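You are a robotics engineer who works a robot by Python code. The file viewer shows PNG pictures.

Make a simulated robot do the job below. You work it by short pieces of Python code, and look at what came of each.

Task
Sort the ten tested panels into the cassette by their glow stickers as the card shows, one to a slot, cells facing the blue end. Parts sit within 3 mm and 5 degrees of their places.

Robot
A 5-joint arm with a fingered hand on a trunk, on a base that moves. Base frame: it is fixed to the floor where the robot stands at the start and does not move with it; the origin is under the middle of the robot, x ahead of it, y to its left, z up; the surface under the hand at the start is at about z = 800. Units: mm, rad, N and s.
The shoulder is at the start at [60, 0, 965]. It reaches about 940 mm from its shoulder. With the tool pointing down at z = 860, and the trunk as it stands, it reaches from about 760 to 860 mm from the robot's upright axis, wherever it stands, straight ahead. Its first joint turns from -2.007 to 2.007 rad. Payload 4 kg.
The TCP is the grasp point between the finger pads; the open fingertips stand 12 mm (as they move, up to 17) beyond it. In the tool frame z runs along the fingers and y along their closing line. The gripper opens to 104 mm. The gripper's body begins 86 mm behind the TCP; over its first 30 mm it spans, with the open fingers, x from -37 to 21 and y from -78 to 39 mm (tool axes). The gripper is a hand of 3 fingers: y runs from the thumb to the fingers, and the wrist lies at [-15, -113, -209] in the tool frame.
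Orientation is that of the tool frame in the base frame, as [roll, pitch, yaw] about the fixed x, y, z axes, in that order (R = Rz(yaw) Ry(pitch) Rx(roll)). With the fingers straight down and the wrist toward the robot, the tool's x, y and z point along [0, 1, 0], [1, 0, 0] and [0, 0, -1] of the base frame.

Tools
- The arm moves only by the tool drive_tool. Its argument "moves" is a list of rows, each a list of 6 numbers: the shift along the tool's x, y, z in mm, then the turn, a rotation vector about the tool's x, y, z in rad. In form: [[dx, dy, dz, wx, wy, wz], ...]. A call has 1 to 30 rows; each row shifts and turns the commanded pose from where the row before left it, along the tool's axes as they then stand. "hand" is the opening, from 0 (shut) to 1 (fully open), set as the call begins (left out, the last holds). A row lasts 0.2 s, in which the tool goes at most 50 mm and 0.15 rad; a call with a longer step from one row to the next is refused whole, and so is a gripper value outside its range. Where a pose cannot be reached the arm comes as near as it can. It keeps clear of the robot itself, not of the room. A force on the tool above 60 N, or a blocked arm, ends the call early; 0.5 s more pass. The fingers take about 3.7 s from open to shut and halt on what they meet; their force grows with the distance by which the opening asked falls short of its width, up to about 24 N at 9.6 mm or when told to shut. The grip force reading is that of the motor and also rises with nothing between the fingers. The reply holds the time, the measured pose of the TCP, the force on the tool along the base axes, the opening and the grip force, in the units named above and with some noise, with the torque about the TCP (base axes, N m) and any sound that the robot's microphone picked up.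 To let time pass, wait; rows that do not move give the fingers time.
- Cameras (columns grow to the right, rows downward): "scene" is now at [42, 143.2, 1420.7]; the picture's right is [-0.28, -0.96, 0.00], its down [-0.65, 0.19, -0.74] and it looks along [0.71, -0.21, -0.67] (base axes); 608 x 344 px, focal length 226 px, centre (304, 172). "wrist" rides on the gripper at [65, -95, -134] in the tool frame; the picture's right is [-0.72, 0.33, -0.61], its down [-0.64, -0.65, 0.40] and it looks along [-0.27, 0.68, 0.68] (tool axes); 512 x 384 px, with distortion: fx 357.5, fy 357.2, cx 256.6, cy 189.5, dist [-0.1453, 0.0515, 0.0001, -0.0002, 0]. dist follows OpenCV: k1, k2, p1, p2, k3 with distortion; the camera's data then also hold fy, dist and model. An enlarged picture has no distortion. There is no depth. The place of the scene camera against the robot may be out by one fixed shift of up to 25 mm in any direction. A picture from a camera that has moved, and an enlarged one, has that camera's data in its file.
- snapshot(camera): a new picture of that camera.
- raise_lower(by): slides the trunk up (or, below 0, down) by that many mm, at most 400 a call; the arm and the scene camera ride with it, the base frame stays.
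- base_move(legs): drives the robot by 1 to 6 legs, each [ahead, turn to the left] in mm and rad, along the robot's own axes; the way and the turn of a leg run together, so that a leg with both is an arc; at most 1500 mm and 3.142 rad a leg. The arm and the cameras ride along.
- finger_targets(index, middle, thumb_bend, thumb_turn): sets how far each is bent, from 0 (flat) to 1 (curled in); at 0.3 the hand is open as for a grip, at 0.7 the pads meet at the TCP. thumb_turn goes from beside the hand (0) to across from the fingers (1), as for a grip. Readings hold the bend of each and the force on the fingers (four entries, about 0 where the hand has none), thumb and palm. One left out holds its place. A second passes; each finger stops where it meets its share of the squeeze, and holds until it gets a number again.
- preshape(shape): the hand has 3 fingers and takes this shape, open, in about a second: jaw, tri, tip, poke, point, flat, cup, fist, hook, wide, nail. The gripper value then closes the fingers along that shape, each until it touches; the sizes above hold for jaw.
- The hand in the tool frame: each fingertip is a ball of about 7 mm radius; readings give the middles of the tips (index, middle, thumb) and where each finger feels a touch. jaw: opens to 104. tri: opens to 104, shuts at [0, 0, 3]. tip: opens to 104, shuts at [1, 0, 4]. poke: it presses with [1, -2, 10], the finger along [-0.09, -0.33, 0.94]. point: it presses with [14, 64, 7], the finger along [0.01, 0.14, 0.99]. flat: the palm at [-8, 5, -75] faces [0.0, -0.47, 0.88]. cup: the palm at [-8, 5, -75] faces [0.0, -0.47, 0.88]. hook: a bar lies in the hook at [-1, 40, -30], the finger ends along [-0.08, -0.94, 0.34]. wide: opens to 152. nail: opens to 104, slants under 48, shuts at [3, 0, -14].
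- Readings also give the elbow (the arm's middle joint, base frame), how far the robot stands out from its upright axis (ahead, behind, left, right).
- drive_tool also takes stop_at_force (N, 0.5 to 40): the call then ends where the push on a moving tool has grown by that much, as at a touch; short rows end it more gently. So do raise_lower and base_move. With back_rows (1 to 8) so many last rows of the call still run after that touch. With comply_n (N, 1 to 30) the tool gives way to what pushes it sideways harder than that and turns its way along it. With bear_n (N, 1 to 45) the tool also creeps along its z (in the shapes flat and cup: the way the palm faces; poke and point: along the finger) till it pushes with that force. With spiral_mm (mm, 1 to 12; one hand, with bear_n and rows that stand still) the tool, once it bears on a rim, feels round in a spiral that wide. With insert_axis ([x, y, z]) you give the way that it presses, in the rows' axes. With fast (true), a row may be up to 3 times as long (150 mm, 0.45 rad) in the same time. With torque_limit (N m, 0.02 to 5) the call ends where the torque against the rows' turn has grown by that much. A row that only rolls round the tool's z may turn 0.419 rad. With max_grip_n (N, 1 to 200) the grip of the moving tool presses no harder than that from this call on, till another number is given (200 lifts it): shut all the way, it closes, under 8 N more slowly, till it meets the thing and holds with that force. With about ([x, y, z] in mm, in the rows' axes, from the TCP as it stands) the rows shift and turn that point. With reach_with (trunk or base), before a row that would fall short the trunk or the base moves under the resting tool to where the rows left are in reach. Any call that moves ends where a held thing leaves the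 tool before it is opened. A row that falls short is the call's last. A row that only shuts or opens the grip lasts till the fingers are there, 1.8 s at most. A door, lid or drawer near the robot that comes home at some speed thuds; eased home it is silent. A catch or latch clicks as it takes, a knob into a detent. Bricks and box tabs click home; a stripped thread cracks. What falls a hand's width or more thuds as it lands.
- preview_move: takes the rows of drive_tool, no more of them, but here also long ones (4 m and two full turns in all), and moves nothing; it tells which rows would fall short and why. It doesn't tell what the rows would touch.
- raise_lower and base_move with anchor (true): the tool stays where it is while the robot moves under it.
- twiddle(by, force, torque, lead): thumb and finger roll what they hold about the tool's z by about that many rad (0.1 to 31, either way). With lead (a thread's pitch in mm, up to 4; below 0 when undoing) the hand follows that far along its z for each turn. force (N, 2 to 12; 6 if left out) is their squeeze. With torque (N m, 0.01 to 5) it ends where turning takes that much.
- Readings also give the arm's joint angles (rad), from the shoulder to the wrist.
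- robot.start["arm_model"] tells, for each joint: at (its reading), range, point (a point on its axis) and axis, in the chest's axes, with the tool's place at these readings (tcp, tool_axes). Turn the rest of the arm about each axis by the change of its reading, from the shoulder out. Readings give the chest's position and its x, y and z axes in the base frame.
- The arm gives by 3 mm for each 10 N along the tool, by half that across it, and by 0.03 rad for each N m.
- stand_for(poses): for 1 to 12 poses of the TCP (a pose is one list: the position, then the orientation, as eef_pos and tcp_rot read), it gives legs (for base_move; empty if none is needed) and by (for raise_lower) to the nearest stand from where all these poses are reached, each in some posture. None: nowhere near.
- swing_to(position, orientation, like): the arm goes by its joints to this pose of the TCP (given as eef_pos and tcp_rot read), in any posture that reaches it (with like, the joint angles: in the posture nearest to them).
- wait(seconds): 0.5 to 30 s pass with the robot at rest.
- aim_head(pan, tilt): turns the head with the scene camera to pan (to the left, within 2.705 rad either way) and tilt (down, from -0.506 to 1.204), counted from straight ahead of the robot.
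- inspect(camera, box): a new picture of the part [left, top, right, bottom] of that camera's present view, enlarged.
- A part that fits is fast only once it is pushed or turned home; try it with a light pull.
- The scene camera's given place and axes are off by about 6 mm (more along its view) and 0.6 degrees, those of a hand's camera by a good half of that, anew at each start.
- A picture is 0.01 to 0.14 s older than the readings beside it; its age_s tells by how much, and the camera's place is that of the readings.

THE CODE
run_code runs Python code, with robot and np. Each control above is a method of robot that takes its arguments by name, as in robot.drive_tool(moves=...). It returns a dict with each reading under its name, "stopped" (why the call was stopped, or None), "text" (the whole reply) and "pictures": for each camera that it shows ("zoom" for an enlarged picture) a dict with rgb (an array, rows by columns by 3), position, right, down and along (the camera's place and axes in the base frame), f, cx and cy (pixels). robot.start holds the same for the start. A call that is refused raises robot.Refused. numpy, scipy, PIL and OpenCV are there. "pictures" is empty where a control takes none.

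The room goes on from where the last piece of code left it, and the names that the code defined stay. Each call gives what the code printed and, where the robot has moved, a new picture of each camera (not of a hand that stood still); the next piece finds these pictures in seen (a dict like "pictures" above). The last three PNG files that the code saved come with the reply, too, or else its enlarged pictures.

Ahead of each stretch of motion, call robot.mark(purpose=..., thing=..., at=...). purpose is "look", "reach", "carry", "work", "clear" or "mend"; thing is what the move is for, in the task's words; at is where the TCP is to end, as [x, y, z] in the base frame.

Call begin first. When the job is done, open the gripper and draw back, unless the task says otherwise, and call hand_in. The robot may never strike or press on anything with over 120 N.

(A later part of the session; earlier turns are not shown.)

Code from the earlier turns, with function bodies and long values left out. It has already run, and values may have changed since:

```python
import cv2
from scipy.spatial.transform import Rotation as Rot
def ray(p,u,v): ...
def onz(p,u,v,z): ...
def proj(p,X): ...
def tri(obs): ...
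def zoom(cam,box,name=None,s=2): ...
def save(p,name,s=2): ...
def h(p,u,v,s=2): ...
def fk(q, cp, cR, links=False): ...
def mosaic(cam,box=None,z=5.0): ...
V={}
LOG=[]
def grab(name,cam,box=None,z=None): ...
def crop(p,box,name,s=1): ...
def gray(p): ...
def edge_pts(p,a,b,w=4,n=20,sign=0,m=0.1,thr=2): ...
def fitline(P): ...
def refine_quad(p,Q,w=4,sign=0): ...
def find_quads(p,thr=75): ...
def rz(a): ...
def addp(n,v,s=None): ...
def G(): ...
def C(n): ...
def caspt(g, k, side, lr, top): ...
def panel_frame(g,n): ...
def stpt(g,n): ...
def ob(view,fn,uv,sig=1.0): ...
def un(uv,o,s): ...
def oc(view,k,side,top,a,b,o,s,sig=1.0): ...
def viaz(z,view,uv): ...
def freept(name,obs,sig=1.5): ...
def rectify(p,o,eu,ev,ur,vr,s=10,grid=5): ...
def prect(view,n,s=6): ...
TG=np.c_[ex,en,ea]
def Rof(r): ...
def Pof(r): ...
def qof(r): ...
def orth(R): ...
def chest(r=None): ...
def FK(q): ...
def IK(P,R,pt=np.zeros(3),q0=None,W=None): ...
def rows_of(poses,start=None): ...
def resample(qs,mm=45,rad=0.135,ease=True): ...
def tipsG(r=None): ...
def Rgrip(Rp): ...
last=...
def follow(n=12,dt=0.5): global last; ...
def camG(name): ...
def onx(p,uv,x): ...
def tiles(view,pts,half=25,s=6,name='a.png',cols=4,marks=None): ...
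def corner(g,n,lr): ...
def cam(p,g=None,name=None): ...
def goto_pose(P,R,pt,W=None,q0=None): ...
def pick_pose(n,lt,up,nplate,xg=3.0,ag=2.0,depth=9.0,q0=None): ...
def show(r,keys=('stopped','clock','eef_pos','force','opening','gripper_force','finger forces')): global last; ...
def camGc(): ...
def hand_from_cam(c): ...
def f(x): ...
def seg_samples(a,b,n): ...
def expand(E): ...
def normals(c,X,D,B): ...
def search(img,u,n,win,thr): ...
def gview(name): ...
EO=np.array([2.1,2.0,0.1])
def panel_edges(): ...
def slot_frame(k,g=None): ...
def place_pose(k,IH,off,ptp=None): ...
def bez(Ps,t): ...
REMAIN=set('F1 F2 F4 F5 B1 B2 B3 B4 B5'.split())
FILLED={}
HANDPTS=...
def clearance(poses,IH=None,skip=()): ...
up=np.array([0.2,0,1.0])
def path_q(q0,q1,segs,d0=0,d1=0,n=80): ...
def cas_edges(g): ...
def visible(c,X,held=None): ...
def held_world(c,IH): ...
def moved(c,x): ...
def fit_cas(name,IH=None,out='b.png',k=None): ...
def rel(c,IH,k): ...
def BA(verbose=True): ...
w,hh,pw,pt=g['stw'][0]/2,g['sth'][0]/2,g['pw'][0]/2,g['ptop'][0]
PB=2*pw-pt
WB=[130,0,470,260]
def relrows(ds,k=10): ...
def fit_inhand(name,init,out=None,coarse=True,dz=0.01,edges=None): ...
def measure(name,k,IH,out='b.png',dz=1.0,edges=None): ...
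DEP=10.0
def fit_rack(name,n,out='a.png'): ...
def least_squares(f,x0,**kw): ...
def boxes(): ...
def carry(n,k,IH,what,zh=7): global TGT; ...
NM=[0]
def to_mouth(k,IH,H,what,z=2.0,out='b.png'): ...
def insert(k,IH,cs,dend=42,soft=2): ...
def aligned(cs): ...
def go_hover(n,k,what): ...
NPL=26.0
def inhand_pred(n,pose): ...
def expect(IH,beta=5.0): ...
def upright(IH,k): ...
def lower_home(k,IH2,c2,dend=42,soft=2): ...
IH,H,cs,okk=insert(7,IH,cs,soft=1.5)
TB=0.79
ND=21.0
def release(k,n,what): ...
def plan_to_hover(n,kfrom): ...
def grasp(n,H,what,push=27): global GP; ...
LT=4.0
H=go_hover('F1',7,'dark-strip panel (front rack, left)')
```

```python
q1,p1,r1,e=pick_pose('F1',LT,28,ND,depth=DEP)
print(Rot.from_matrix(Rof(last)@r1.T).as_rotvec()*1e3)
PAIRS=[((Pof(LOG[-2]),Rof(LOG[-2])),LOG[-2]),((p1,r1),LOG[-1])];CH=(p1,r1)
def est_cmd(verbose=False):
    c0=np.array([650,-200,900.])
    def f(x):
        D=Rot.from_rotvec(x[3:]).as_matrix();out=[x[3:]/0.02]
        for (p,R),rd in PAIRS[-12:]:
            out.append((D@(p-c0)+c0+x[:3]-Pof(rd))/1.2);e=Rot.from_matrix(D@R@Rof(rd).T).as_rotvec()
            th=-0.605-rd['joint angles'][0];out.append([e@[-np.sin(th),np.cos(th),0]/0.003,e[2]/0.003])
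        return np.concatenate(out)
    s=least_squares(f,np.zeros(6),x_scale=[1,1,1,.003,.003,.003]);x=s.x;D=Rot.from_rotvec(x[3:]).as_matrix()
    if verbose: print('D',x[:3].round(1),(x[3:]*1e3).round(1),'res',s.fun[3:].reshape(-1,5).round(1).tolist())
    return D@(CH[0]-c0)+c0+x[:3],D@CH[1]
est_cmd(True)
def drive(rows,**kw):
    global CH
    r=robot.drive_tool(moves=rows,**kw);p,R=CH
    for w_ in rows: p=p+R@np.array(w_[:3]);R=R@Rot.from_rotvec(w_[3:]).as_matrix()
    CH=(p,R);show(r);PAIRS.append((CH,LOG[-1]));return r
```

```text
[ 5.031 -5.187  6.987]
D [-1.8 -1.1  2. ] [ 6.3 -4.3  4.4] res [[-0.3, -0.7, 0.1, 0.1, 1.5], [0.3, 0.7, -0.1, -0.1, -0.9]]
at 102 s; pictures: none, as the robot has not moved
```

```python
def relrows(ds,k=10):
    Rc=slot_frame(k)[1];P,R=est_cmd();return rows_of([(P+Rc@np.array(d,float),R) for d in ds],(P,R))
def bigrows(poses,P):
    cmd=est_cmd();d=cmd[0]-P;m=len(poses)
    return rows_of([(p_+d*(1-max(0,j-3)/(m-4)),r_) for j,(p_,r_) in enumerate(poses)],cmd)
def grasp(n,H,what,push=27):
    global GP
    way=[pick_pose(n,LT,u_,nn,depth=DEP)[1:3] for u_,nn in [(24,ND),(16,ND),(8,ND+.5),(2,ND+3),(0,push-1.5),(0,push)]]
    robot.mark(purpose='reach',thing=what,at=way[-1][0].round().tolist());Pb=Pof(last);cmd=est_cmd()
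    r=drive(rows_of(way,(H[0]+0.5*(cmd[0]-Pb),cmd[1])));GP=(H[0]+Pof(r)-Pb,way[-1][1]);print('err',(GP[0]-way[-1][0]).round(1))
    assert r['stopped'] is None and np.linalg.norm(r['force'])<4 and max(r['finger forces'])<2
    r=robot.finger_targets(thumb_bend=0.90,thumb_turn=1.0);show(r);print(tipsG().round(1).tolist())
    grab('g'+n,'wrist',[150,120,320,250],4);IH=fit_inhand('g'+n,inhand_pred(n,GP),dz=2,edges=[0,1,3,4,5])
    assert r['finger forces'][4]>5 and r['finger forces'][0]+r['finger forces'][1]>4.5
    return IH
def go_hover(n,k,what):
    poses,p1=plan_to_hover(n,k);cl=clearance(poses);print('clear',cl[:3],min(cl[2:]),len(cl))
    assert min(c_[0] for c_ in cl[2:])>=7
    robot.mark(purpose='reach',thing=what,at=p1.round().tolist())
    r=drive(bigrows(poses,Pof(last)),max_grip_n=8);print('err',(Pof(r)-p1).round(1),tipsG().round(1).tolist())
    return fit_rack('r'+n,n)
def carry(n,k,IH,what,zh=7.5):
    REMAIN.discard(n);q0=IK(Pof(last),Rof(last))[0];P=FK(q0)[0];q1,p1,r1,e=place_pose(k,IH,(0,1.0,zh));print('tilt at slot',e.round(1))
    u_=rz(-0.026)@np.array([0.225,0,1.0])
    for za,hz in [(915,25),(925,30),(935,30),(945,30),(950,35),(955,40),(960,45),(968,45)]:
        A=P+u_*(za-P[2]);zt=max(za+hz,p1[2]+25);dv=(p1-A)*[1,1,0]
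        segs=[[P,A],[A,A+u_*hz,np.r_[(A+u_*hz+0.12*dv)[:2],zt],np.r_[(p1-0.2*dv)[:2],max(p1[2]+35,zt-15)],p1+[0,0,40],p1]]
        qs=path_q(q0,q1,segs,d0=(za-P[2])+18,d1=22,n=160)
        i=next(i for i,q in enumerate(qs) if FK(q)[0][2]>P[2]+12)
        poses=[(P+u_*4,FK(q0)[1]),FK(qs[i])]+resample(qs[i:]);cl=clearance([FK(q) for q in qs[::2]],IH,skip=('wall'+n[0],'lip'+n[0],'cas'))
        cw=clearance([FK(q) for q in qs if FK(q)[0][2]>P[2]+55][:-8],IH)
        if min(cl)[0]>=(11 if k>1 else 8) and min(cw)[0]>=6: break
    else: raise Exception(str((min(cl),min(cw))))
    print('lift to',za,'min clearance',min(cl),min(cw),'rows',len(poses))
    robot.mark(purpose='carry',thing=f'{what} to slot {k}',at=p1.round().tolist())
    r=drive(bigrows(poses,P));print('err',(Pof(r)-p1).round(1))
    assert r['stopped'] is None and r['finger forces'][4]>3
    return measure('c'+n,k,IH,dz=1.5)
def to_mouth(k,IH,H,what,z=2.0,out='b.png'):
    p1,r1=place_pose(k,IH,(0,0,z))[1:3];d=p1-H[0];dr=Rot.from_matrix(r1@H[1].T).as_rotvec();cmd=est_cmd()
    way=[(cmd[0]+d*[a,a,b],Rot.from_rotvec(dr*a).as_matrix()@cmd[1]) for a,b in[(.5,.2),(.9,.55),(1,1)]]
    robot.mark(purpose='carry',thing=f'{what} into slot {k}',at=(p1+[0,0,-43]).round().tolist());Pb=Pof(last)
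    r=drive(rows_of(way,cmd));print('asked',d.round(1),'got',(Pof(r)-Pb).round(1));NM[0]+=1
    return measure(f'm{NM[0]}',k,IH,dz=0.5,out=out)
def insert(k,IH,cs,dend=42,soft=1.5):
    m=(cs[0]+cs[1])/2;yt=cs[2][1]*0.88+m[1]*0.12;z0=m[2];dx=-m[0];sl=(cs[2][1]-m[1])/80
    y1=-m[1]-1.0*sl
    def yy(d): return y1+(-yt-y1)*np.clip((d-5.0)/12.0,0,1)
    ds=[(dx,-m[1],-0.5*z0)]+[(dx,yy(d),-z0-d) for d in (1.5,4.5,7.5)]
    r=drive(relrows(ds));NM[0]+=1
    IH2,H,c2=measure(f'm{NM[0]}',k,IH,dz=6,out=None)
    dep=-(c2[0][2]+c2[1][2])/2
    if not(r['stopped'] is None and dep>4 and abs(c2[0][2]-c2[1][2])<2.5 and np.abs(c2[:2,1]).max()<1.4 and np.linalg.norm(r['force'])<4):
        fit_cas(f'm{NM[0]}',IH2);print('NOT ENTERED?');return IH2,H,c2,False
    return lower_home(k,IH2,c2,dend,soft)
def lower_home(k,IH2,c2,dend=42,soft=1.5):
    dep=-(c2[0][2]+c2[1][2])/2;yt=c2[2][1]*0.88;dx=-0.5*c2[2][0]
    ds=[(dx*min(1,(d-dep)/10),-(yt-0.5)*np.clip((d-dep)/8.0,0,1),-(d-dep)) for d in (dep+2.5,dep+5.5,*np.linspace(dep+9,dend-5,4),dend-1.5,dend)]
    r=drive(relrows(ds),max_grip_n=soft);print(tipsG().round(1).tolist());NM[0]+=1
    IH3,H,c3=measure(f'm{NM[0]}',k,upright(IH2,k),dz=3,edges=[0,1,3,4,5],out=None)
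    okk=r['stopped'] is None and c3[2][2]<79.6-dend+4 and np.linalg.norm(r['force'])<8
    p=V[f'm{NM[0]}'];cx,cy=int(p['cx']),int(p['cy']);save(p['rgb'][cy-300:cy+200,cx-420:cx+250],'b.png',1)
    return IH3,H,c3,okk
ND=22.0;NPL=27.3
IH=grasp('F1',H,'dark-strip panel (front rack, left)',push=31.3)
IH,H,cs=carry('F1',6,expect(IH,7),'dark-strip panel')
```

```text
stopped: None; clock: 103.8; eef_pos: [594.0, 217.6, 878.8]; force: [-0.7, -1.0, 0.7]; opening: 11.3; gripper_force: 0.0; finger forces: [0.0, 0.0, 0.0, 0.1, 0.1, 0.0] 
err [ 0.2 -0.9 -1.7]
stopped: None; clock: 104.7; eef_pos: [594.3, 217.8, 879.1]; force: [0.0, -0.5, 0.4]; opening: 1.6; gripper_force: 8.2; finger forces: [5.5, 2.3, 0.0, 0.0, 7.5, 0.0] {'mean force': [-0.15, -0.03, 0.07], 'touch': [[11.9, 23.9, -16.1], [-13.0, 29.1, -9.3], [6.2, 22.9, -13.2]]}
[[8.2, 37.4, 0.4], [-10.1, 35.7, 7.4], [5.1, 21.1, 2.0]]
inhand: ok 80 / 80 rms 0.04 shift [ 0.3  0.9 -0.6] [-0.2 -1.9  0. ] | grip pt [ 4.1 28.2 -1.3] beta 9.3 phi -4.1 yaw -0.1
tilt at slot [-11.4   0.3  -0. ]
lift to 950 min clearance (12, 'F2') (12, 'F2') rows 21
stopped: None; clock: 109.4; eef_pos: [673.0, -475.9, 924.4]; force: [-1.1, 0.3, -1.0]; opening: 1.6; gripper_force: 7.4; finger forces: [5.6, 1.7, 0.1, 0.0, 7.1, 0.0] {'touch': [[11.4, 25.0, -15.9], [-12.7, 28.1, -9.2], [6.2, 23.2, -12.6]]}
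err [-1.1 -1.8 -1.5]
inhand: ok 104 / 104 rms 0.14 shift [-1.2  0.6  0.4] [-0.3  3.8 -0.9] | grip pt [ 4.4 28.8 -1.7] beta 13.0 phi -3.1 yaw 0.7
cassette: ok 67 / 70 rms 0.18 cam corr [-0.64  -0.655  1.777] [-0.157 -0.951 -1.554]
near corner [-39.46  -4.67   8.7 ] far corner [40.1  -6.08  9.35] top [ 0.06 15.77 85.74]
true-eef [-0.2 -0.6  2.3] [-3.5  0.8 -2.2]
at 109 s; pictures: scene, wrist, b.png
```

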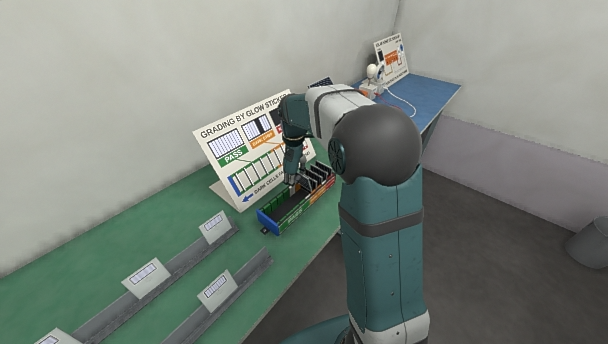

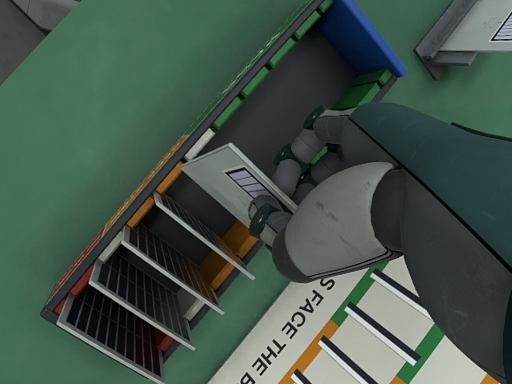

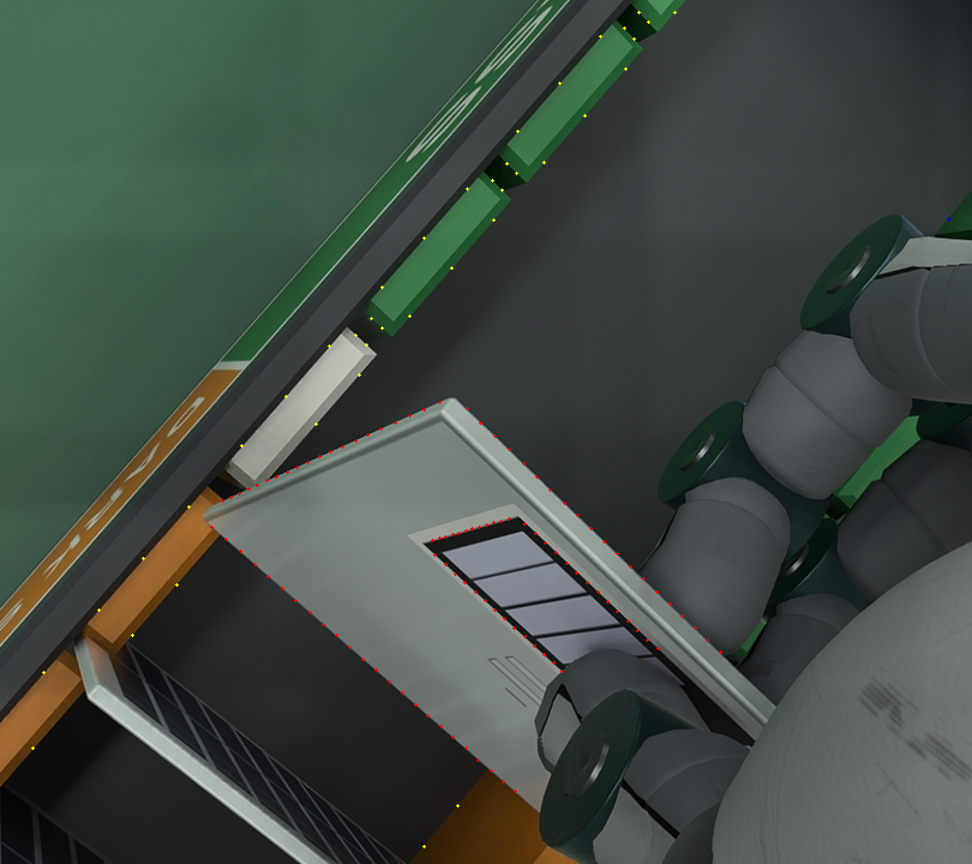

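```python
def insert(k,IH,cs,dend=42,soft=1.5):
    m=(cs[0]+cs[1])/2;yt=cs[2][1]*0.88+m[1]*0.12;z0=m[2];dx=-m[0];sl=(cs[2][1]-m[1])/80
    y1=-m[1]-0.5*sl;d0,dd=(3.3,11.) if sl>0.17 else (5.,12.)
    def yy(d): return y1+(-yt-y1)*np.clip((d-d0)/dd,0,1)
    ds=[(dx,-m[1],-0.5*z0)]+[(dx,yy(d),-z0-d) for d in ((1.2,3.3,5,6.7) if sl>0.17 else (1.5,4.5,7.5))]
    r=drive(relrows(ds));NM[0]+=1
    IH2,H,c2=measure(f'm{NM[0]}',k,IH,dz=6,out=None)
    dep=-(c2[0][2]+c2[1][2])/2
    if not(r['stopped'] is None and dep>4 and abs(c2[0][2]-c2[1][2])<2.5 and np.abs(c2[:2,1]).max()<1.4 and np.linalg.norm(r['force'])<4):
        fit_cas(f'm{NM[0]}',IH2);print('NOT ENTERED?');return IH2,H,c2,False
    return lower_home(k,IH2,c2,dend,soft)
IH,H,cs=to_mouth(6,IH,H,'dark-strip panel',z=1.5)
assert aligned(cs)
IH,H,cs,okk=insert(6,IH,cs);print(okk)
```

```text
stopped: None; clock: 110.3; eef_pos: [674.2, -469.6, 919.9]; force: [0.6, -0.4, -0.6]; opening: 1.1; gripper_force: 7.0; finger forces: [5.2, 1.8, 0.0, 0.1, 7.1, 0.0] {'touch': [[11.9, 24.8, -15.3], [-10.1, 27.9, -9.2], [5.9, 22.7, -12.8]]}
asked [ 0.6  5.1 -7.7] got [ 1.2  6.3 -4.5]
inhand: ok 104 / 104 rms 0.37 shift [ 0.1  0.2 -0.2] [-0.2  0.4 -0.5] | grip pt [ 4.5 29.1 -1.9] beta 13.5 phi -2.9 yaw 1.1
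cassette: ok 63 / 65 rms 0.16 cam corr [-0.869 -0.091  0.621] [-0.044 -0.127 -2.032]
near corner [-39.32   0.61   1.13] far corner [40.25  0.4   1.67] top [-0.   22.   78.02]
true-eef [-0.5 -0.9 -1.2] [-1.3 -0.6 -3.4]
stopped: None; clock: 111.6; eef_pos: [674.0, -474.1, 911.4]; force: [-2.9, 2.0, 6.5]; opening: 0.4; gripper_force: 9.1; finger forces: [6.2, 3.0, 0.1, 0.0, 8.9, 0.0] {'touch': [[12.2, 26.3, -14.8], [-6.6, 27.9, -7.3], [7.2, 24.5, -14.2]]}
inhand: ok 92 / 104 rms 0.42 shift [ 2.2  1.  -3.4] [-1.8 -1.3 -0.4] | grip pt [ 6.7 30.1 -5.3] beta 12.3 phi -1.0 yaw 1.1
cassette: ok 62 / 64 rms 0.18 cam corr [-1.771 -0.372  0.131] [-0.419  0.356 -1.17 ]
near corner [-40.49  -0.71  -3.02] far corner [39.03 -0.75 -0.12] top [-3.53 18.95 75.48]
true-eef [-1.2 -0.2  1.5] [-2.2  0.9 -1. ]
cassette: ok 62 / 64 rms 0.18 cam corr [-1.771 -0.372  0.131] [-0.419  0.356 -1.17 ]
NOT ENTERED?
False
at 112 s; pictures: scene, wrist, b.png
```

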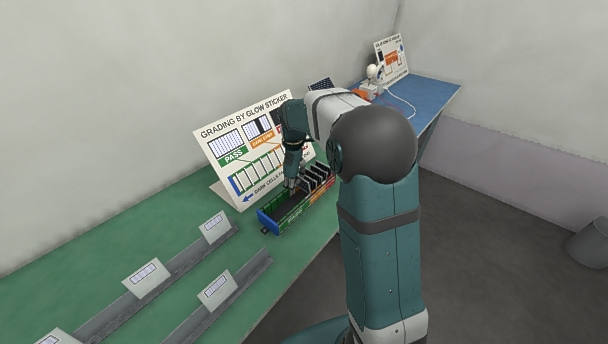

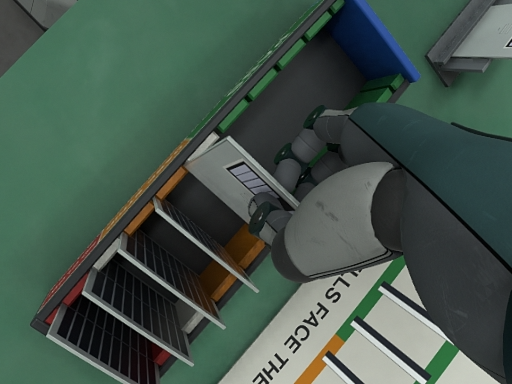

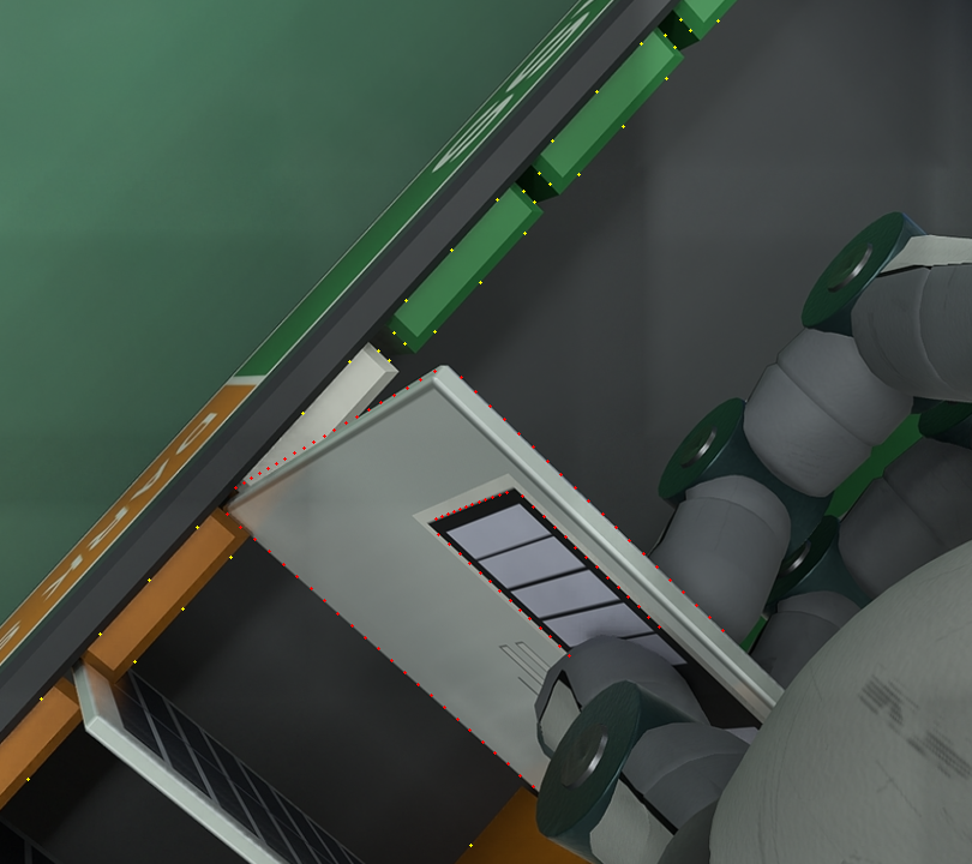

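```python
print(last['torque'],last['force'],LOG[-2]['torque'])
nm=f'm{NM[0]}'
_pe=panel_edges
def panel_edges():
    E=_pe();return E+[((EO[1],pw-.15,pt-2),(EO[1],pw-.15,pt-24),12,(-1,0,0))]
for n_ in (f'm{NM[0]-1}',nm):
    I_=fit_inhand(n_,IH,dz=4,edges=[0,2,3,4,5,6]);c=fit_cas(n_,I_,out=None);cs=rel(c,I_,6)
IH=I_
zoom('wrist',[160,128,245,192],'a.png',2)
zs=zoom('scene',[250,160,352,218]);zs['cam']='scene';cz=cam(zs);S,Rc=slot_frame(6)
im=cv2.resize(zs['rgb'],None,fx=4,fy=4,interpolation=cv2.INTER_CUBIC)
for q in proj(cz,cs[:2]@Rc.T+S): cv2.circle(im,tuple(np.round((q+.5)*4).astype(int)),3,(255,0,0),-1)
save(im[200:1200,600:1700],'c.png',0.9)
```

```text
[0.17, 0.03, 0.11] [-2.9, 2.0, 6.5] [0.01, 0.01, 0.01]
inhand: ok 96 / 96 rms 0.17 shift [-2.1 -1.1  3.1] [2.1 1.2 0.5] | grip pt [ 4.6 29.  -2.2] beta 13.4 phi -3.1 yaw 1.0
cassette: ok 62 / 64 rms 0.16 cam corr [-0.868 -0.091  0.621] [-0.043 -0.125 -2.028]
near corner [-39.69   0.61   1.59] far corner [39.88  0.44  1.77] top [-0.03 21.95 78.32]
inhand: ok 95 / 96 rms 0.27 shift [-0.   0.1  0.2] [-0.9  0.  -0.3] | grip pt [ 6.7 30.1 -5.1] beta 12.3 phi -0.1 yaw 1.2
cassette: ok 62 / 64 rms 0.18 cam corr [-1.771 -0.372  0.131] [-0.419  0.356 -1.17 ]
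near corner [-39.32  -0.65  -3.82] far corner [40.15 -0.82  0.42] top [-3.65 19.   75.28]
at 112 s; pictures: a.png, c.png
```

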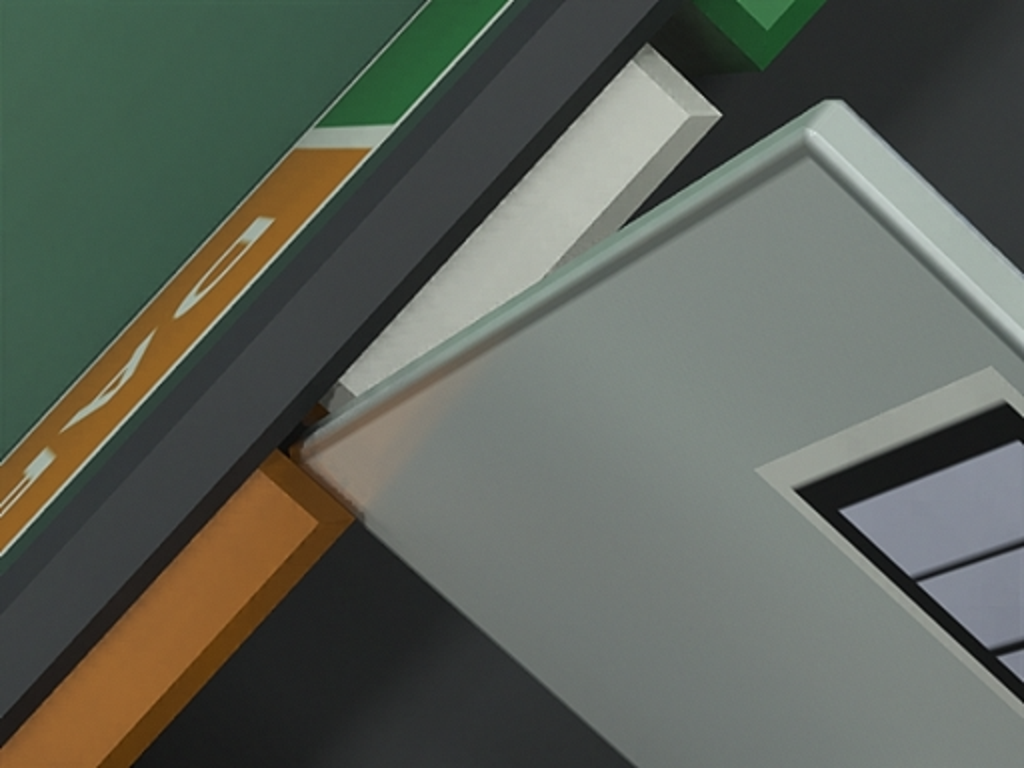

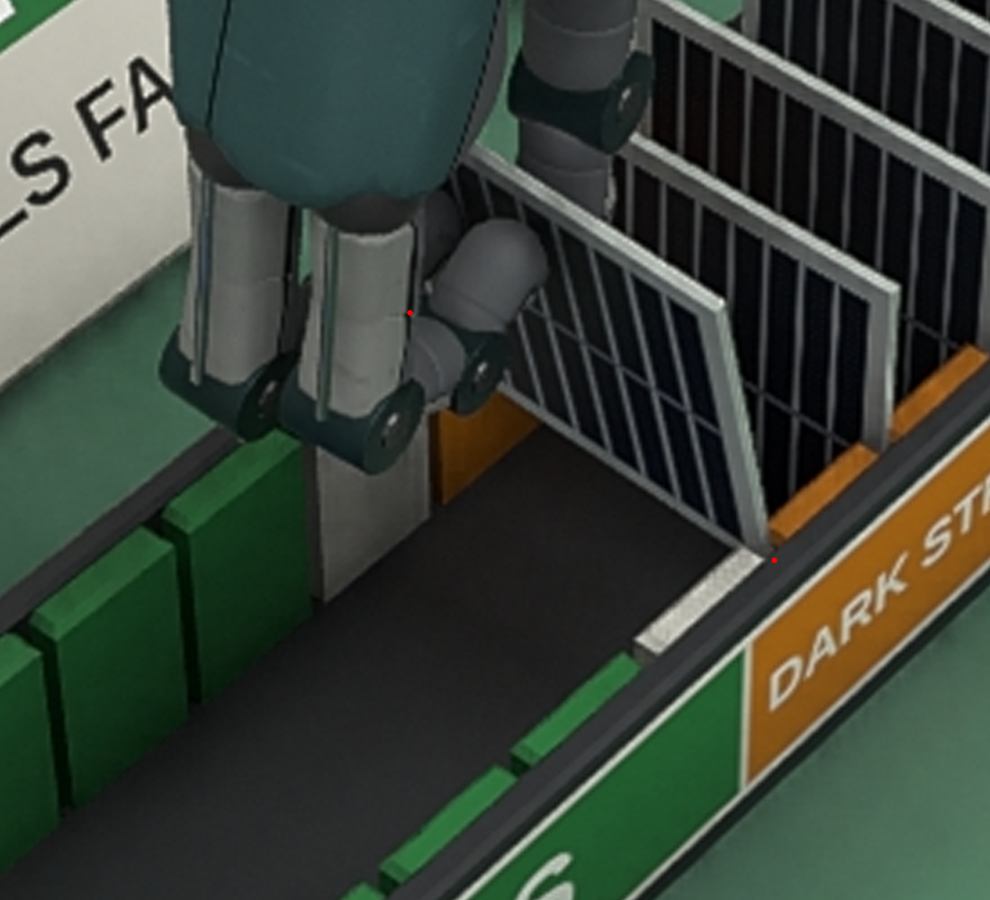

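```python
def measure(name,k,IH,out='b.png',dz=1.0,edges=None):
    grab(name,'wrist',WB,4);IH=fit_inhand(name,IH,dz=dz,edges=edges or [0,2,3,4,5,6]);c=fit_cas(name,IH,out=out);cs=rel(c,IH,k)
    H=hand_from_cam(c);print('true-eef',(H[0]-Pof(last)).round(1),(Rot.from_matrix(H[1]@Rof(last).T).as_rotvec()*1e3).round(1));return IH,H,cs
PAIRS.pop()
robot.mark(purpose='mend',thing='dark-strip panel caught on the rim of slot 6',at=(Pof(last)+[-1,1,3]).round().tolist())
r=drive(relrows([(0,0.5,1.5),(-0.5,1.2,3.0),(-1.2,1.5,3.2)]));NM[0]+=1
IH,H,cs=measure(f'm{NM[0]}',6,IH,dz=3,out=None);zoom('wrist',[160,128,245,192],'a.png',1.3);
```

```text
stopped: None; clock: 112.3; eef_pos: [673.7, -474.5, 912.5]; force: [0.1, 0.9, 0.4]; opening: 0.8; gripper_force: 8.0; finger forces: [6.2, 2.2, 0.0, 0.0, 8.2, 0.0] {'touch': [[11.9, 25.9, -14.5], [-7.0, 28.5, -8.5], [6.7, 23.9, -13.7]]}
inhand: ok 94 / 96 rms 0.23 shift [ 0.1 -0.2  0.1] [-0.4 -1.1 -0. ] | grip pt [ 6.7 29.9 -5. ] beta 11.3 phi 0.3 yaw 1.2
cassette: ok 62 / 64 rms 0.11 cam corr [-0.    -0.724  0.618] [-0.553 -0.629  0.712]
near corner [-39.33  -0.6   -4.11] far corner [40.1  -0.75  0.78] top [-4.33 17.67 75.63]
true-eef [-1.5 -0.8  0.8] [-2.8  0.5 -0.9]
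at 112 s; pictures: scene, wrist, a.png
```

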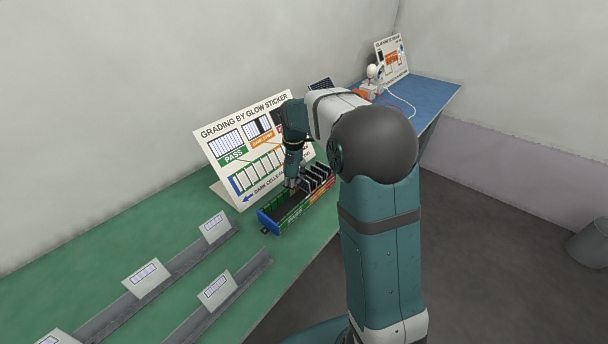

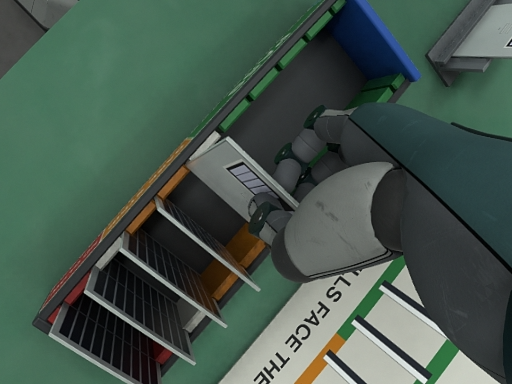

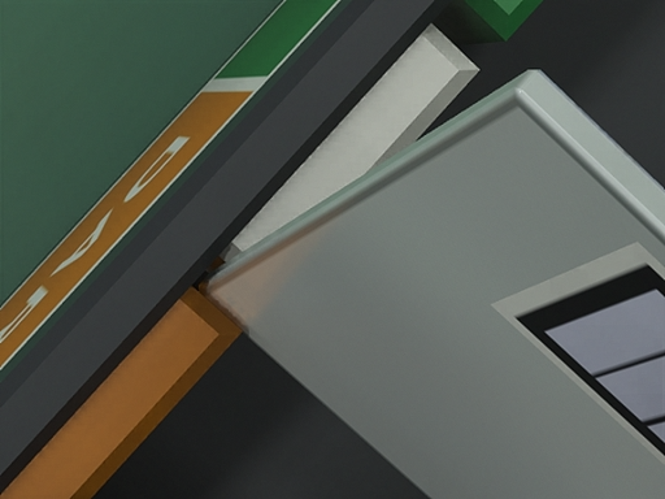

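```python
r=drive(relrows([(-0.5,0.4,1.3),(-1.6,0.9,1.7)]));NM[0]+=1
IH,H,cs=measure(f'm{NM[0]}',6,IH,dz=1,out=None);zoom('wrist',[160,128,245,192],'a.png',1.3);
```

```text
stopped: None; clock: 113.1; eef_pos: [670.8, -474.0, 914.2]; force: [0.4, 0.6, -0.4]; opening: 0.8; gripper_force: 7.9; finger forces: [6.0, 1.9, 0.0, 0.0, 7.5, 0.0] {'touch': [[12.0, 25.5, -15.3], [-6.6, 28.5, -9.1], [6.6, 24.6, -13.5]]}
inhand: ok 94 / 96 rms 0.27 shift [-0.1  0.3  1.1] [-1.2  0.8 -0.5] | grip pt [ 6.6 30.2 -3.9] beta 12.1 phi 1.5 yaw 1.4
cassette: ok 59 / 61 rms 0.15 cam corr [-0.019 -1.442  0.803] [-0.944 -0.579 -0.207]
near corner [-39.24  -0.44  -3.71] far corner [40.03 -0.91  3.23] top [-6.22 18.85 76.62]
true-eef [-0.5 -0.4  1.2] [-2.8 -1.1 -1.9]
at 113 s; pictures: scene, wrist, a.png
```

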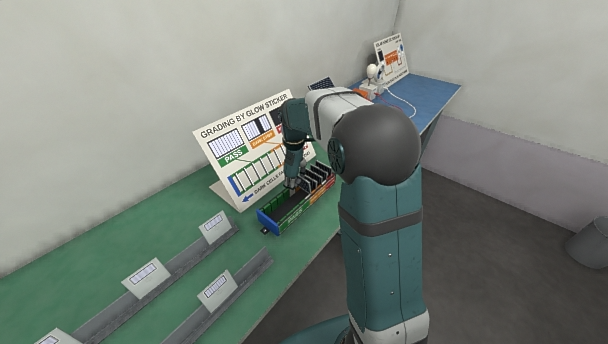

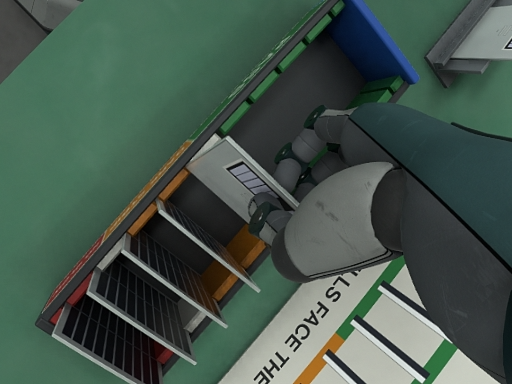

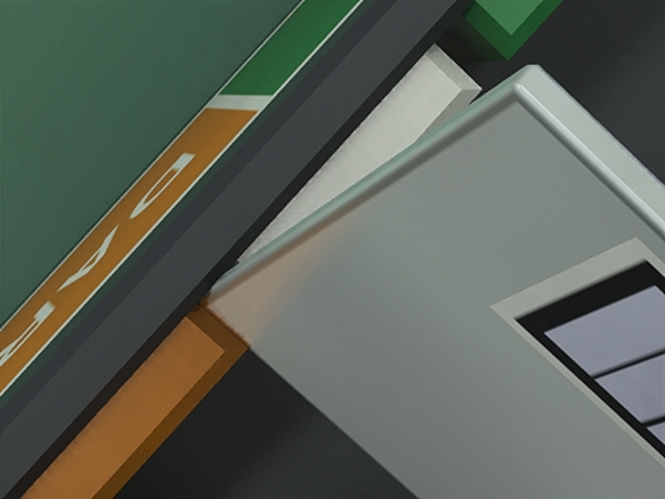

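```python
def corners_at(pose,IH,k):
    S,Rc=slot_frame(k);RG=pose[1]@TG;L=np.array([[1.25,pw,-PB],[1.25,-pw,-PB],[1.25,0,pt]])@IH[1].T+IH[0]
    return (L@RG.T+pose[0]-S)@Rc
def corner_rows(k,IH,H,targets):
    """targets: (near xyz, far y, far z); joint changes are applied to the pose that the camera measured"""
    q0=qof(last);p0,r0=FK(q0);cmd=est_cmd();way=[]
    def ap(q,base): p,r=FK(q);return base[0]+p-p0,r@r0.T@base[1]
    for nr,fy,fz in targets:
        def f(q): c=corners_at(ap(q,H),IH,k);return np.r_[c[0]-nr,c[1,1]-fy,c[1,2]-fz]
        q=least_squares(f,q0).x;way.append(ap(q,cmd))
    print('dP',(way[-1][0]-cmd[0]).round(1),'dq',(q-q0).round(3),'top',corners_at(ap(q,H),IH,k)[2].round(1))
    return rows_of(way,cmd)
r=drive(corner_rows(6,IH,H,[((-39.6,-0.3,-3.3),0.3,2.6),((-39.9,-0.2,-3.0),0.5,1.5)]));NM[0]+=1
IH,H,cs=measure(f'm{NM[0]}',6,IH,dz=0.5,out=None);zoom('wrist',[160,128,245,192],'a.png',1.3);
```

```text
dP [ 1.7 -0.3 -0.8] dq [-0.001  0.026 -0.037  0.047 -0.015] top [-4.7 18.2 76.6]
stopped: None; clock: 113.8; eef_pos: [673.6, -473.8, 913.2]; force: [-0.3, -0.3, -0.7]; opening: 0.8; gripper_force: 7.4; finger forces: [6.0, 1.8, 0.0, 0.1, 7.7, 0.0] {'touch': [[12.0, 25.9, -14.0], [-6.1, 28.0, -7.8], [7.4, 23.9, -13.8]]}
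inhand: ok 94 / 96 rms 0.28 shift [0.  0.2 0.2] [-0.6  0.9 -0. ] | grip pt [ 6.6 30.3 -3.7] beta 13.0 phi 2.0 yaw 1.3
cassette: ok 58 / 59 rms 0.18 cam corr [ 0.532 -0.39   1.022] [-0.339 -1.134 -1.919]
near corner [-39.23  -0.47  -3.95] far corner [40.16  0.1   1.46] top [-4.92 19.17 75.75]
true-eef [-1.8 -0.3  0.8] [-3.2 -1.8 -4.6]
at 114 s; pictures: scene, wrist, a.png
```

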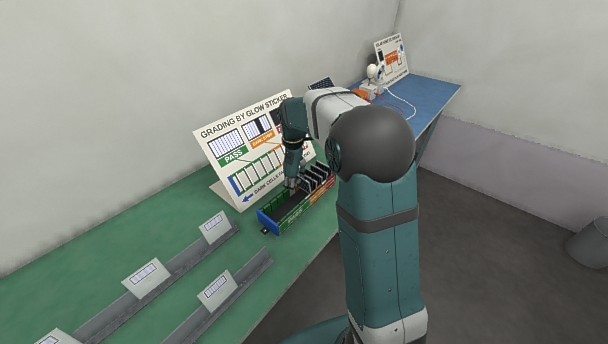

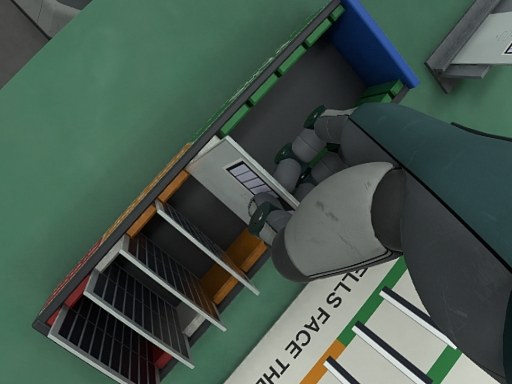

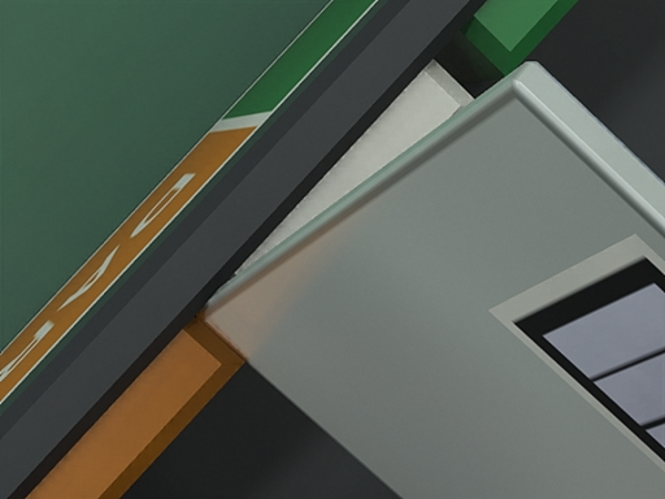

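```python
r=drive(corner_rows(6,IH,H,[((-39.7,-0.3,-3.5),0.2,0.0),((-39.8,-0.3,-3.5),0.0,-1.8),((-39.8,-0.4,-3.8),-0.3,-3.8)]));NM[0]+=1
IH,H,cs=measure(f'm{NM[0]}',6,IH,dz=1,out=None);zoom('wrist',[160,128,245,192],'a.png',1.3);
```

```text
dP [ 3.8 -3.  -3.5] dq [ 0.001  0.07  -0.095  0.105  0.004] top [-0.  15.8 74.1]
stopped: None; clock: 114.9; eef_pos: [677.4, -476.6, 910.4]; force: [0.4, 0.1, -0.5]; opening: 0.8; gripper_force: 7.8; finger forces: [5.8, 2.0, 0.0, 0.1, 7.5, 0.0] {'touch': [[12.5, 26.3, -14.7], [-5.9, 28.0, -9.1], [6.4, 23.5, -14.2]]}
inhand: ok 87 / 96 rms 0.23 shift [ 0.3 -0.1 -0.5] [-0.6  0.1 -0.2] | grip pt [ 6.9 30.2 -4.2] beta 13.1 phi 2.6 yaw 1.3
cassette: ok 55 / 55 rms 0.05 cam corr [-0.446 -0.524  0.179] [-0.406  0.004  0.244]
near corner [-40.09  -0.62  -2.9 ] far corner [39.49 -0.83 -2.54] top [-0.62 15.36 75.21]
true-eef [-2.2 -0.9  0.7] [-2.9  1.2 -3.4]
at 115 s; pictures: scene, wrist, a.png
```

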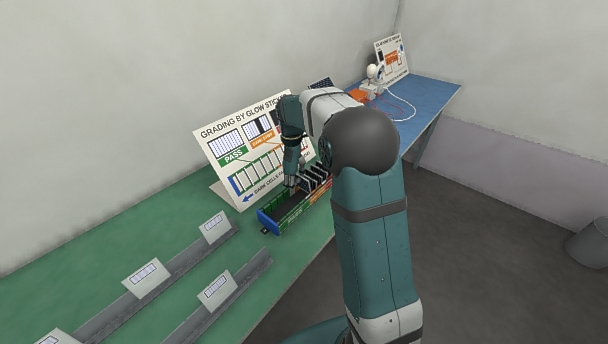

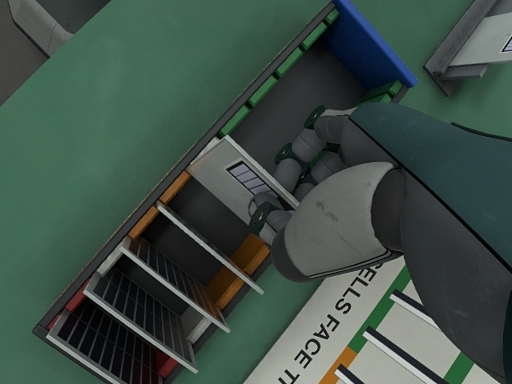

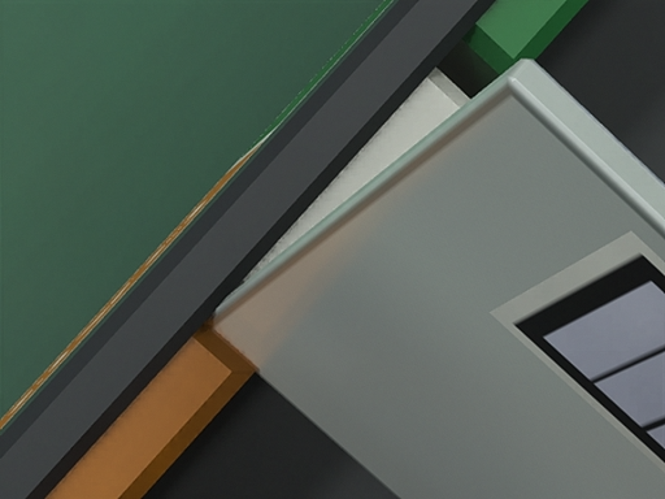

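```python
robot.mark(purpose='carry',thing='dark-strip panel into slot 6',at=(Pof(last)+[0,-13,-34]).round().tolist())
r=drive(relrows([(0,-0.7,-1.5),(0.2,-3,-3),(0.3,-6,-4.5),(0.3,-8.5,-6)]));NM[0]+=1
IH,H,cs=measure(f'm{NM[0]}',6,IH,dz=3,out=None)
assert max(cs[0][2],cs[1][2])<-6 and np.linalg.norm(r['force'])<4
IH,H,cs,okk=lower_home(6,IH,cs,dend=37.5);print(okk)
```

```text
stopped: None; clock: 116.1; eef_pos: [676.7, -485.5, 903.6]; force: [0.0, 1.2, 0.3]; opening: 0.7; gripper_force: 8.8; finger forces: [4.6, 4.3, 0.0, 0.0, 8.2, 0.0] {'touch': [[12.2, 26.7, -14.3], [-5.7, 28.9, -9.3], [7.1, 23.8, -13.8]]}
inhand: ok 81 / 96 rms 0.17 shift [-0.6 -1.   2.2] [ 0.8 -8.5 -0.4] | grip pt [ 6.3 29.2 -2. ] beta 4.7 phi 2.0 yaw 1.9
cassette: ok 65 / 65 rms 0.12 cam corr [-0.436 -0.883  1.394] [-0.096 -0.395 -1.045]
near corner [-40.13   0.1  -11.75] far corner [ 39.44  -0.5  -12.24] top [ 0.17  4.2  67.46]
true-eef [-1.4 -0.8  1.7] [-3.7  0.3 -2.2]
stopped: None; clock: 118.1; eef_pos: [677.7, -488.0, 879.7]; force: [0.5, -0.6, -0.1]; opening: 1.9; gripper_force: 2.9; finger forces: [1.4, 1.3, 0.0, 0.0, 2.5, 0.1] {'touch': [[10.8, 26.1, -14.7], [-6.1, 28.9, -8.9], [6.0, 23.5, -13.8]]}
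[[7.9, 37.8, 1.5], [-11.4, 35.9, 8.2], [7.1, 20.2, 1.2]]
inhand: ok 73 / 80 rms 0.25 shift [-0.5 -0.6  1.5] [ 0.7  0.2 -0.2] | grip pt [ 5.8 28.6 -0.5] beta 1.9 phi 1.8 yaw 1.8
cassette: ok 66 / 68 rms 0.09 cam corr [-0.828 -0.703  1.144] [ 0.213  0.001 -1.215]
near corner [-39.58  -0.09 -38.25] far corner [ 39.98  -0.6  -39.26] top [ 1.22  0.14 40.81]
true-eef [-2.  -1.4  0.5] [-3.1  0.8 -2.5]
True
at 118 s; pictures: scene, wrist, b.png
```

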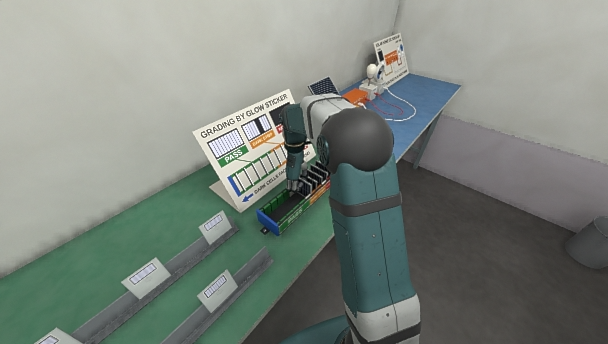

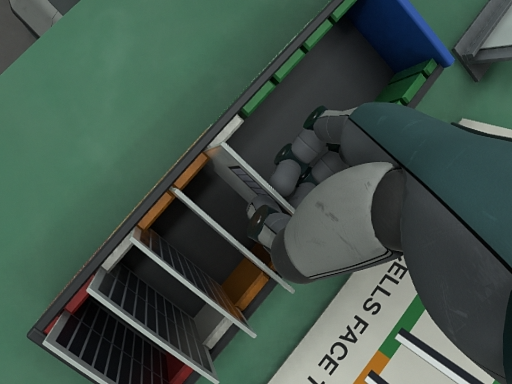

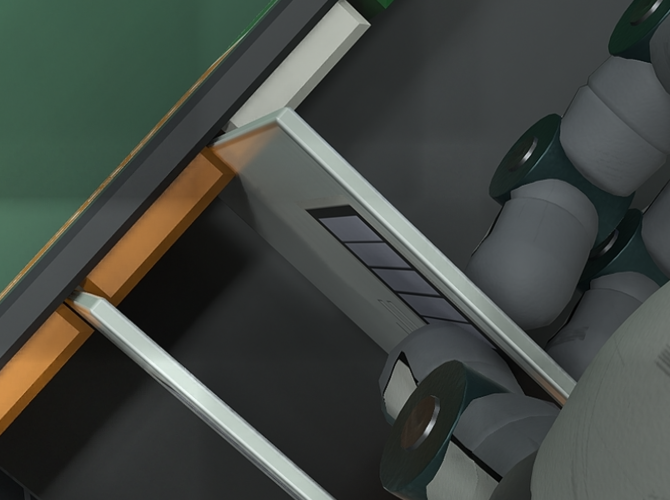

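```python
TB=0.805;ND=24.0;LT=14.0;NPL=29.5
HANDPTS[:]=[[4.5,12.5,2,8],[4,7,-17,9],[1,10,-46,14],[8,37.5,1,9],[-10,36,8,9],[8,50,10,9],[-11,51,17,9],[9,70,0,11],[-12,73,5,11]]
release(6,'F1','dark-strip panel')
H=go_hover('B5',6,'pass panel (back rack, right)')
```

```text
stopped: None; clock: 119.1; eef_pos: [677.7, -488.0, 879.7]; force: [0.3, -0.5, -0.3]; opening: 9.0; gripper_force: 0.1; finger forces: [0.0, 0.0, 0.0, 0.0, 0.0, 0.1] {'mean force': [0.2, 0.21, -0.21]}
[[7.9, 37.8, 1.5], [-11.4, 35.9, 8.2], [5.0, 13.3, 1.4]]
clear [(1, 'slot6'), (8, 'slot6'), (32, 'slot6')] (7, 'B5') 16
stopped: None; clock: 122.8; eef_pos: [757.8, -178.7, 911.2]; force: [0.2, -0.1, 0.6]; opening: 11.0; gripper_force: 0.0; finger forces: [0.1, 0.0, 0.1, 0.0, 0.0, 0.1] 
err [-0.9 -0.9  0.7] [[7.9, 37.8, 1.5], [-11.4, 35.9, 8.2], [3.7, 13.2, 2.1]]
rack: ok 76 / 76 rms 0.08 corr [-0.   0.1 -0.3] true-eef [ 0.3  0.7 -0.4] top centre in G [ 3.1 24.4 20.2]
at 123 s; pictures: scene, wrist, a.png
```

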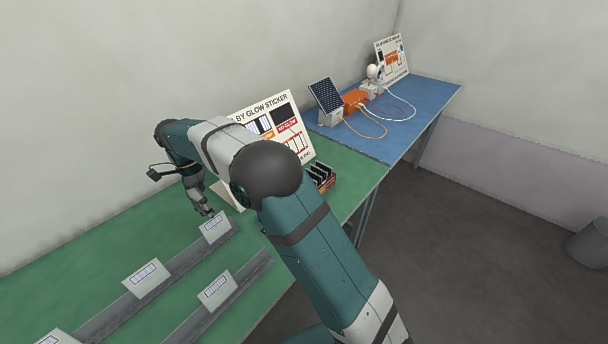

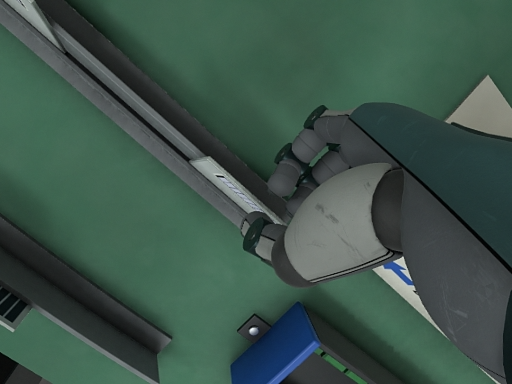

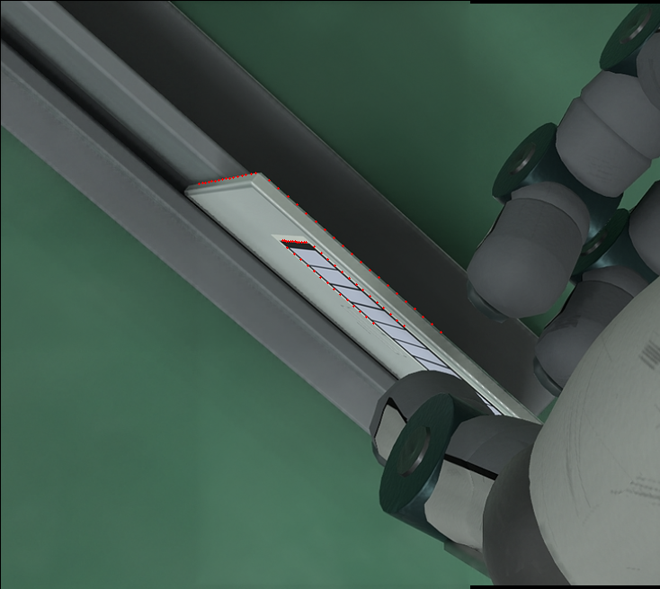

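```python
YW=2.0
def pick_pose(n,lt,up,nplate,xg=4.5,ag=2.0,depth=9.0,q0=None):
    g=G();o,Rp=panel_frame(g,n)
    Rt=rz(g['rack'+n[0]][1])@Rot.from_rotvec([0,np.radians(lt),0]).as_matrix()@rz(np.radians(YW))
    X=o+Rp@[1.1,0,g['ptop'][0]-depth+up]
    return IK(X,Rgrip(Rt),TG@[xg,nplate,ag],q0=np.array([-1,0.4,1.6,1.4,0.4]) if q0 is None else q0,W=np.diag([0.02,1,1])@Rt.T)
def to_mouth(k,IH,H,what,z=2.0,out='b.png',prof=[(.7,.1),(1,.3),(1,.65),(1,1)]):
    p1,r1=place_pose(k,IH,(0,-0.1,z),ptp=[1.25,0,-PB])[1:3];d=p1-H[0];dr=Rot.from_matrix(r1@H[1].T).as_rotvec();cmd=est_cmd()
    way=[(cmd[0]+d*[a,a,b],Rot.from_rotvec(dr*a).as_matrix()@cmd[1]) for a,b in prof]
    robot.mark(purpose='carry',thing=f'{what} into slot {k}',at=(p1+[0,0,-43]).round().tolist());Pb=Pof(last)
    r=drive(rows_of(way,cmd));print('asked',d.round(1),'got',(Pof(r)-Pb).round(1));NM[0]+=1
    return measure(f'm{NM[0]}',k,IH,dz=0.5,out=out)
DEP=9.5
IH=grasp('B5',H,'pass panel (back rack, right)',push=31.3)
IH,H,cs=carry('B5',5,expect(IH,3),'pass panel',zh=9)
```

```text
stopped: None; clock: 124.3; eef_pos: [745.5, -178.6, 885.1]; force: [0.4, -0.5, 0.4]; opening: 10.9; gripper_force: 0.1; finger forces: [0.0, 0.1, 0.0, 0.1, 0.1, 0.1] 
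err [ 1.3  2.1 -0.9]
stopped: None; clock: 125.3; eef_pos: [745.7, -179.1, 885.4]; force: [1.1, 0.3, 0.1]; opening: 1.3; gripper_force: 6.7; finger forces: [4.2, 3.4, 0.0, 0.0, 6.7, 0.0] {'mean force': [0.05, -0.27, 0.22], 'touch': [[11.9, 27.1, -15.3], [-6.8, 30.3, -10.1], [6.0, 23.0, -15.0]]}
[[7.7, 38.2, 2.2], [-10.9, 37.5, 8.9], [5.0, 22.2, 1.6]]
inhand: ok 80 / 80 rms 0.01 shift [ 2.1 -0.6 -0.3] [ 0.  -1.1 -0.1] | grip pt [ 4.5 28.9  0.6] beta 0.1 phi 0.3 yaw 2.1
tilt at slot [-2.   0.1  0. ]
lift to 915 min clearance (27, 'blue') (17, 'wallB') rows 17
stopped: None; clock: 129.1; eef_pos: [675.6, -456.6, 928.3]; force: [0.0, 1.4, -0.2]; opening: 0.2; gripper_force: 5.4; finger forces: [4.5, 0.9, 0.1, 0.0, 5.3, 0.0] {'touch': [[10.9, 29.0, -14.7], [-12.4, 29.5, -11.1], [6.8, 26.3, -13.3]]}
err [-0.4 -0.3 -0.5]
inhand: ok 51 / 96 rms 0.38 shift [-0.4 -1.3  1.4] [-3.7  8.6  2.4] | grip pt [ 5.6 27.6  1.2] beta 11.2 phi 4.5 yaw -0.8
cassette: ok 51 / 53 rms 0.14 cam corr [0.262 0.119 0.463] [ 0.162 -0.577 -1.625]
near corner [-35.32 -13.15   7.99] far corner [44.05 -9.5  12.48] top [-0.72  3.22 88.3 ]
true-eef [-0.2 -0.4  1.9] [-1.6  0.1 -1. ]
at 129 s; pictures: scene, wrist, b.png
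```

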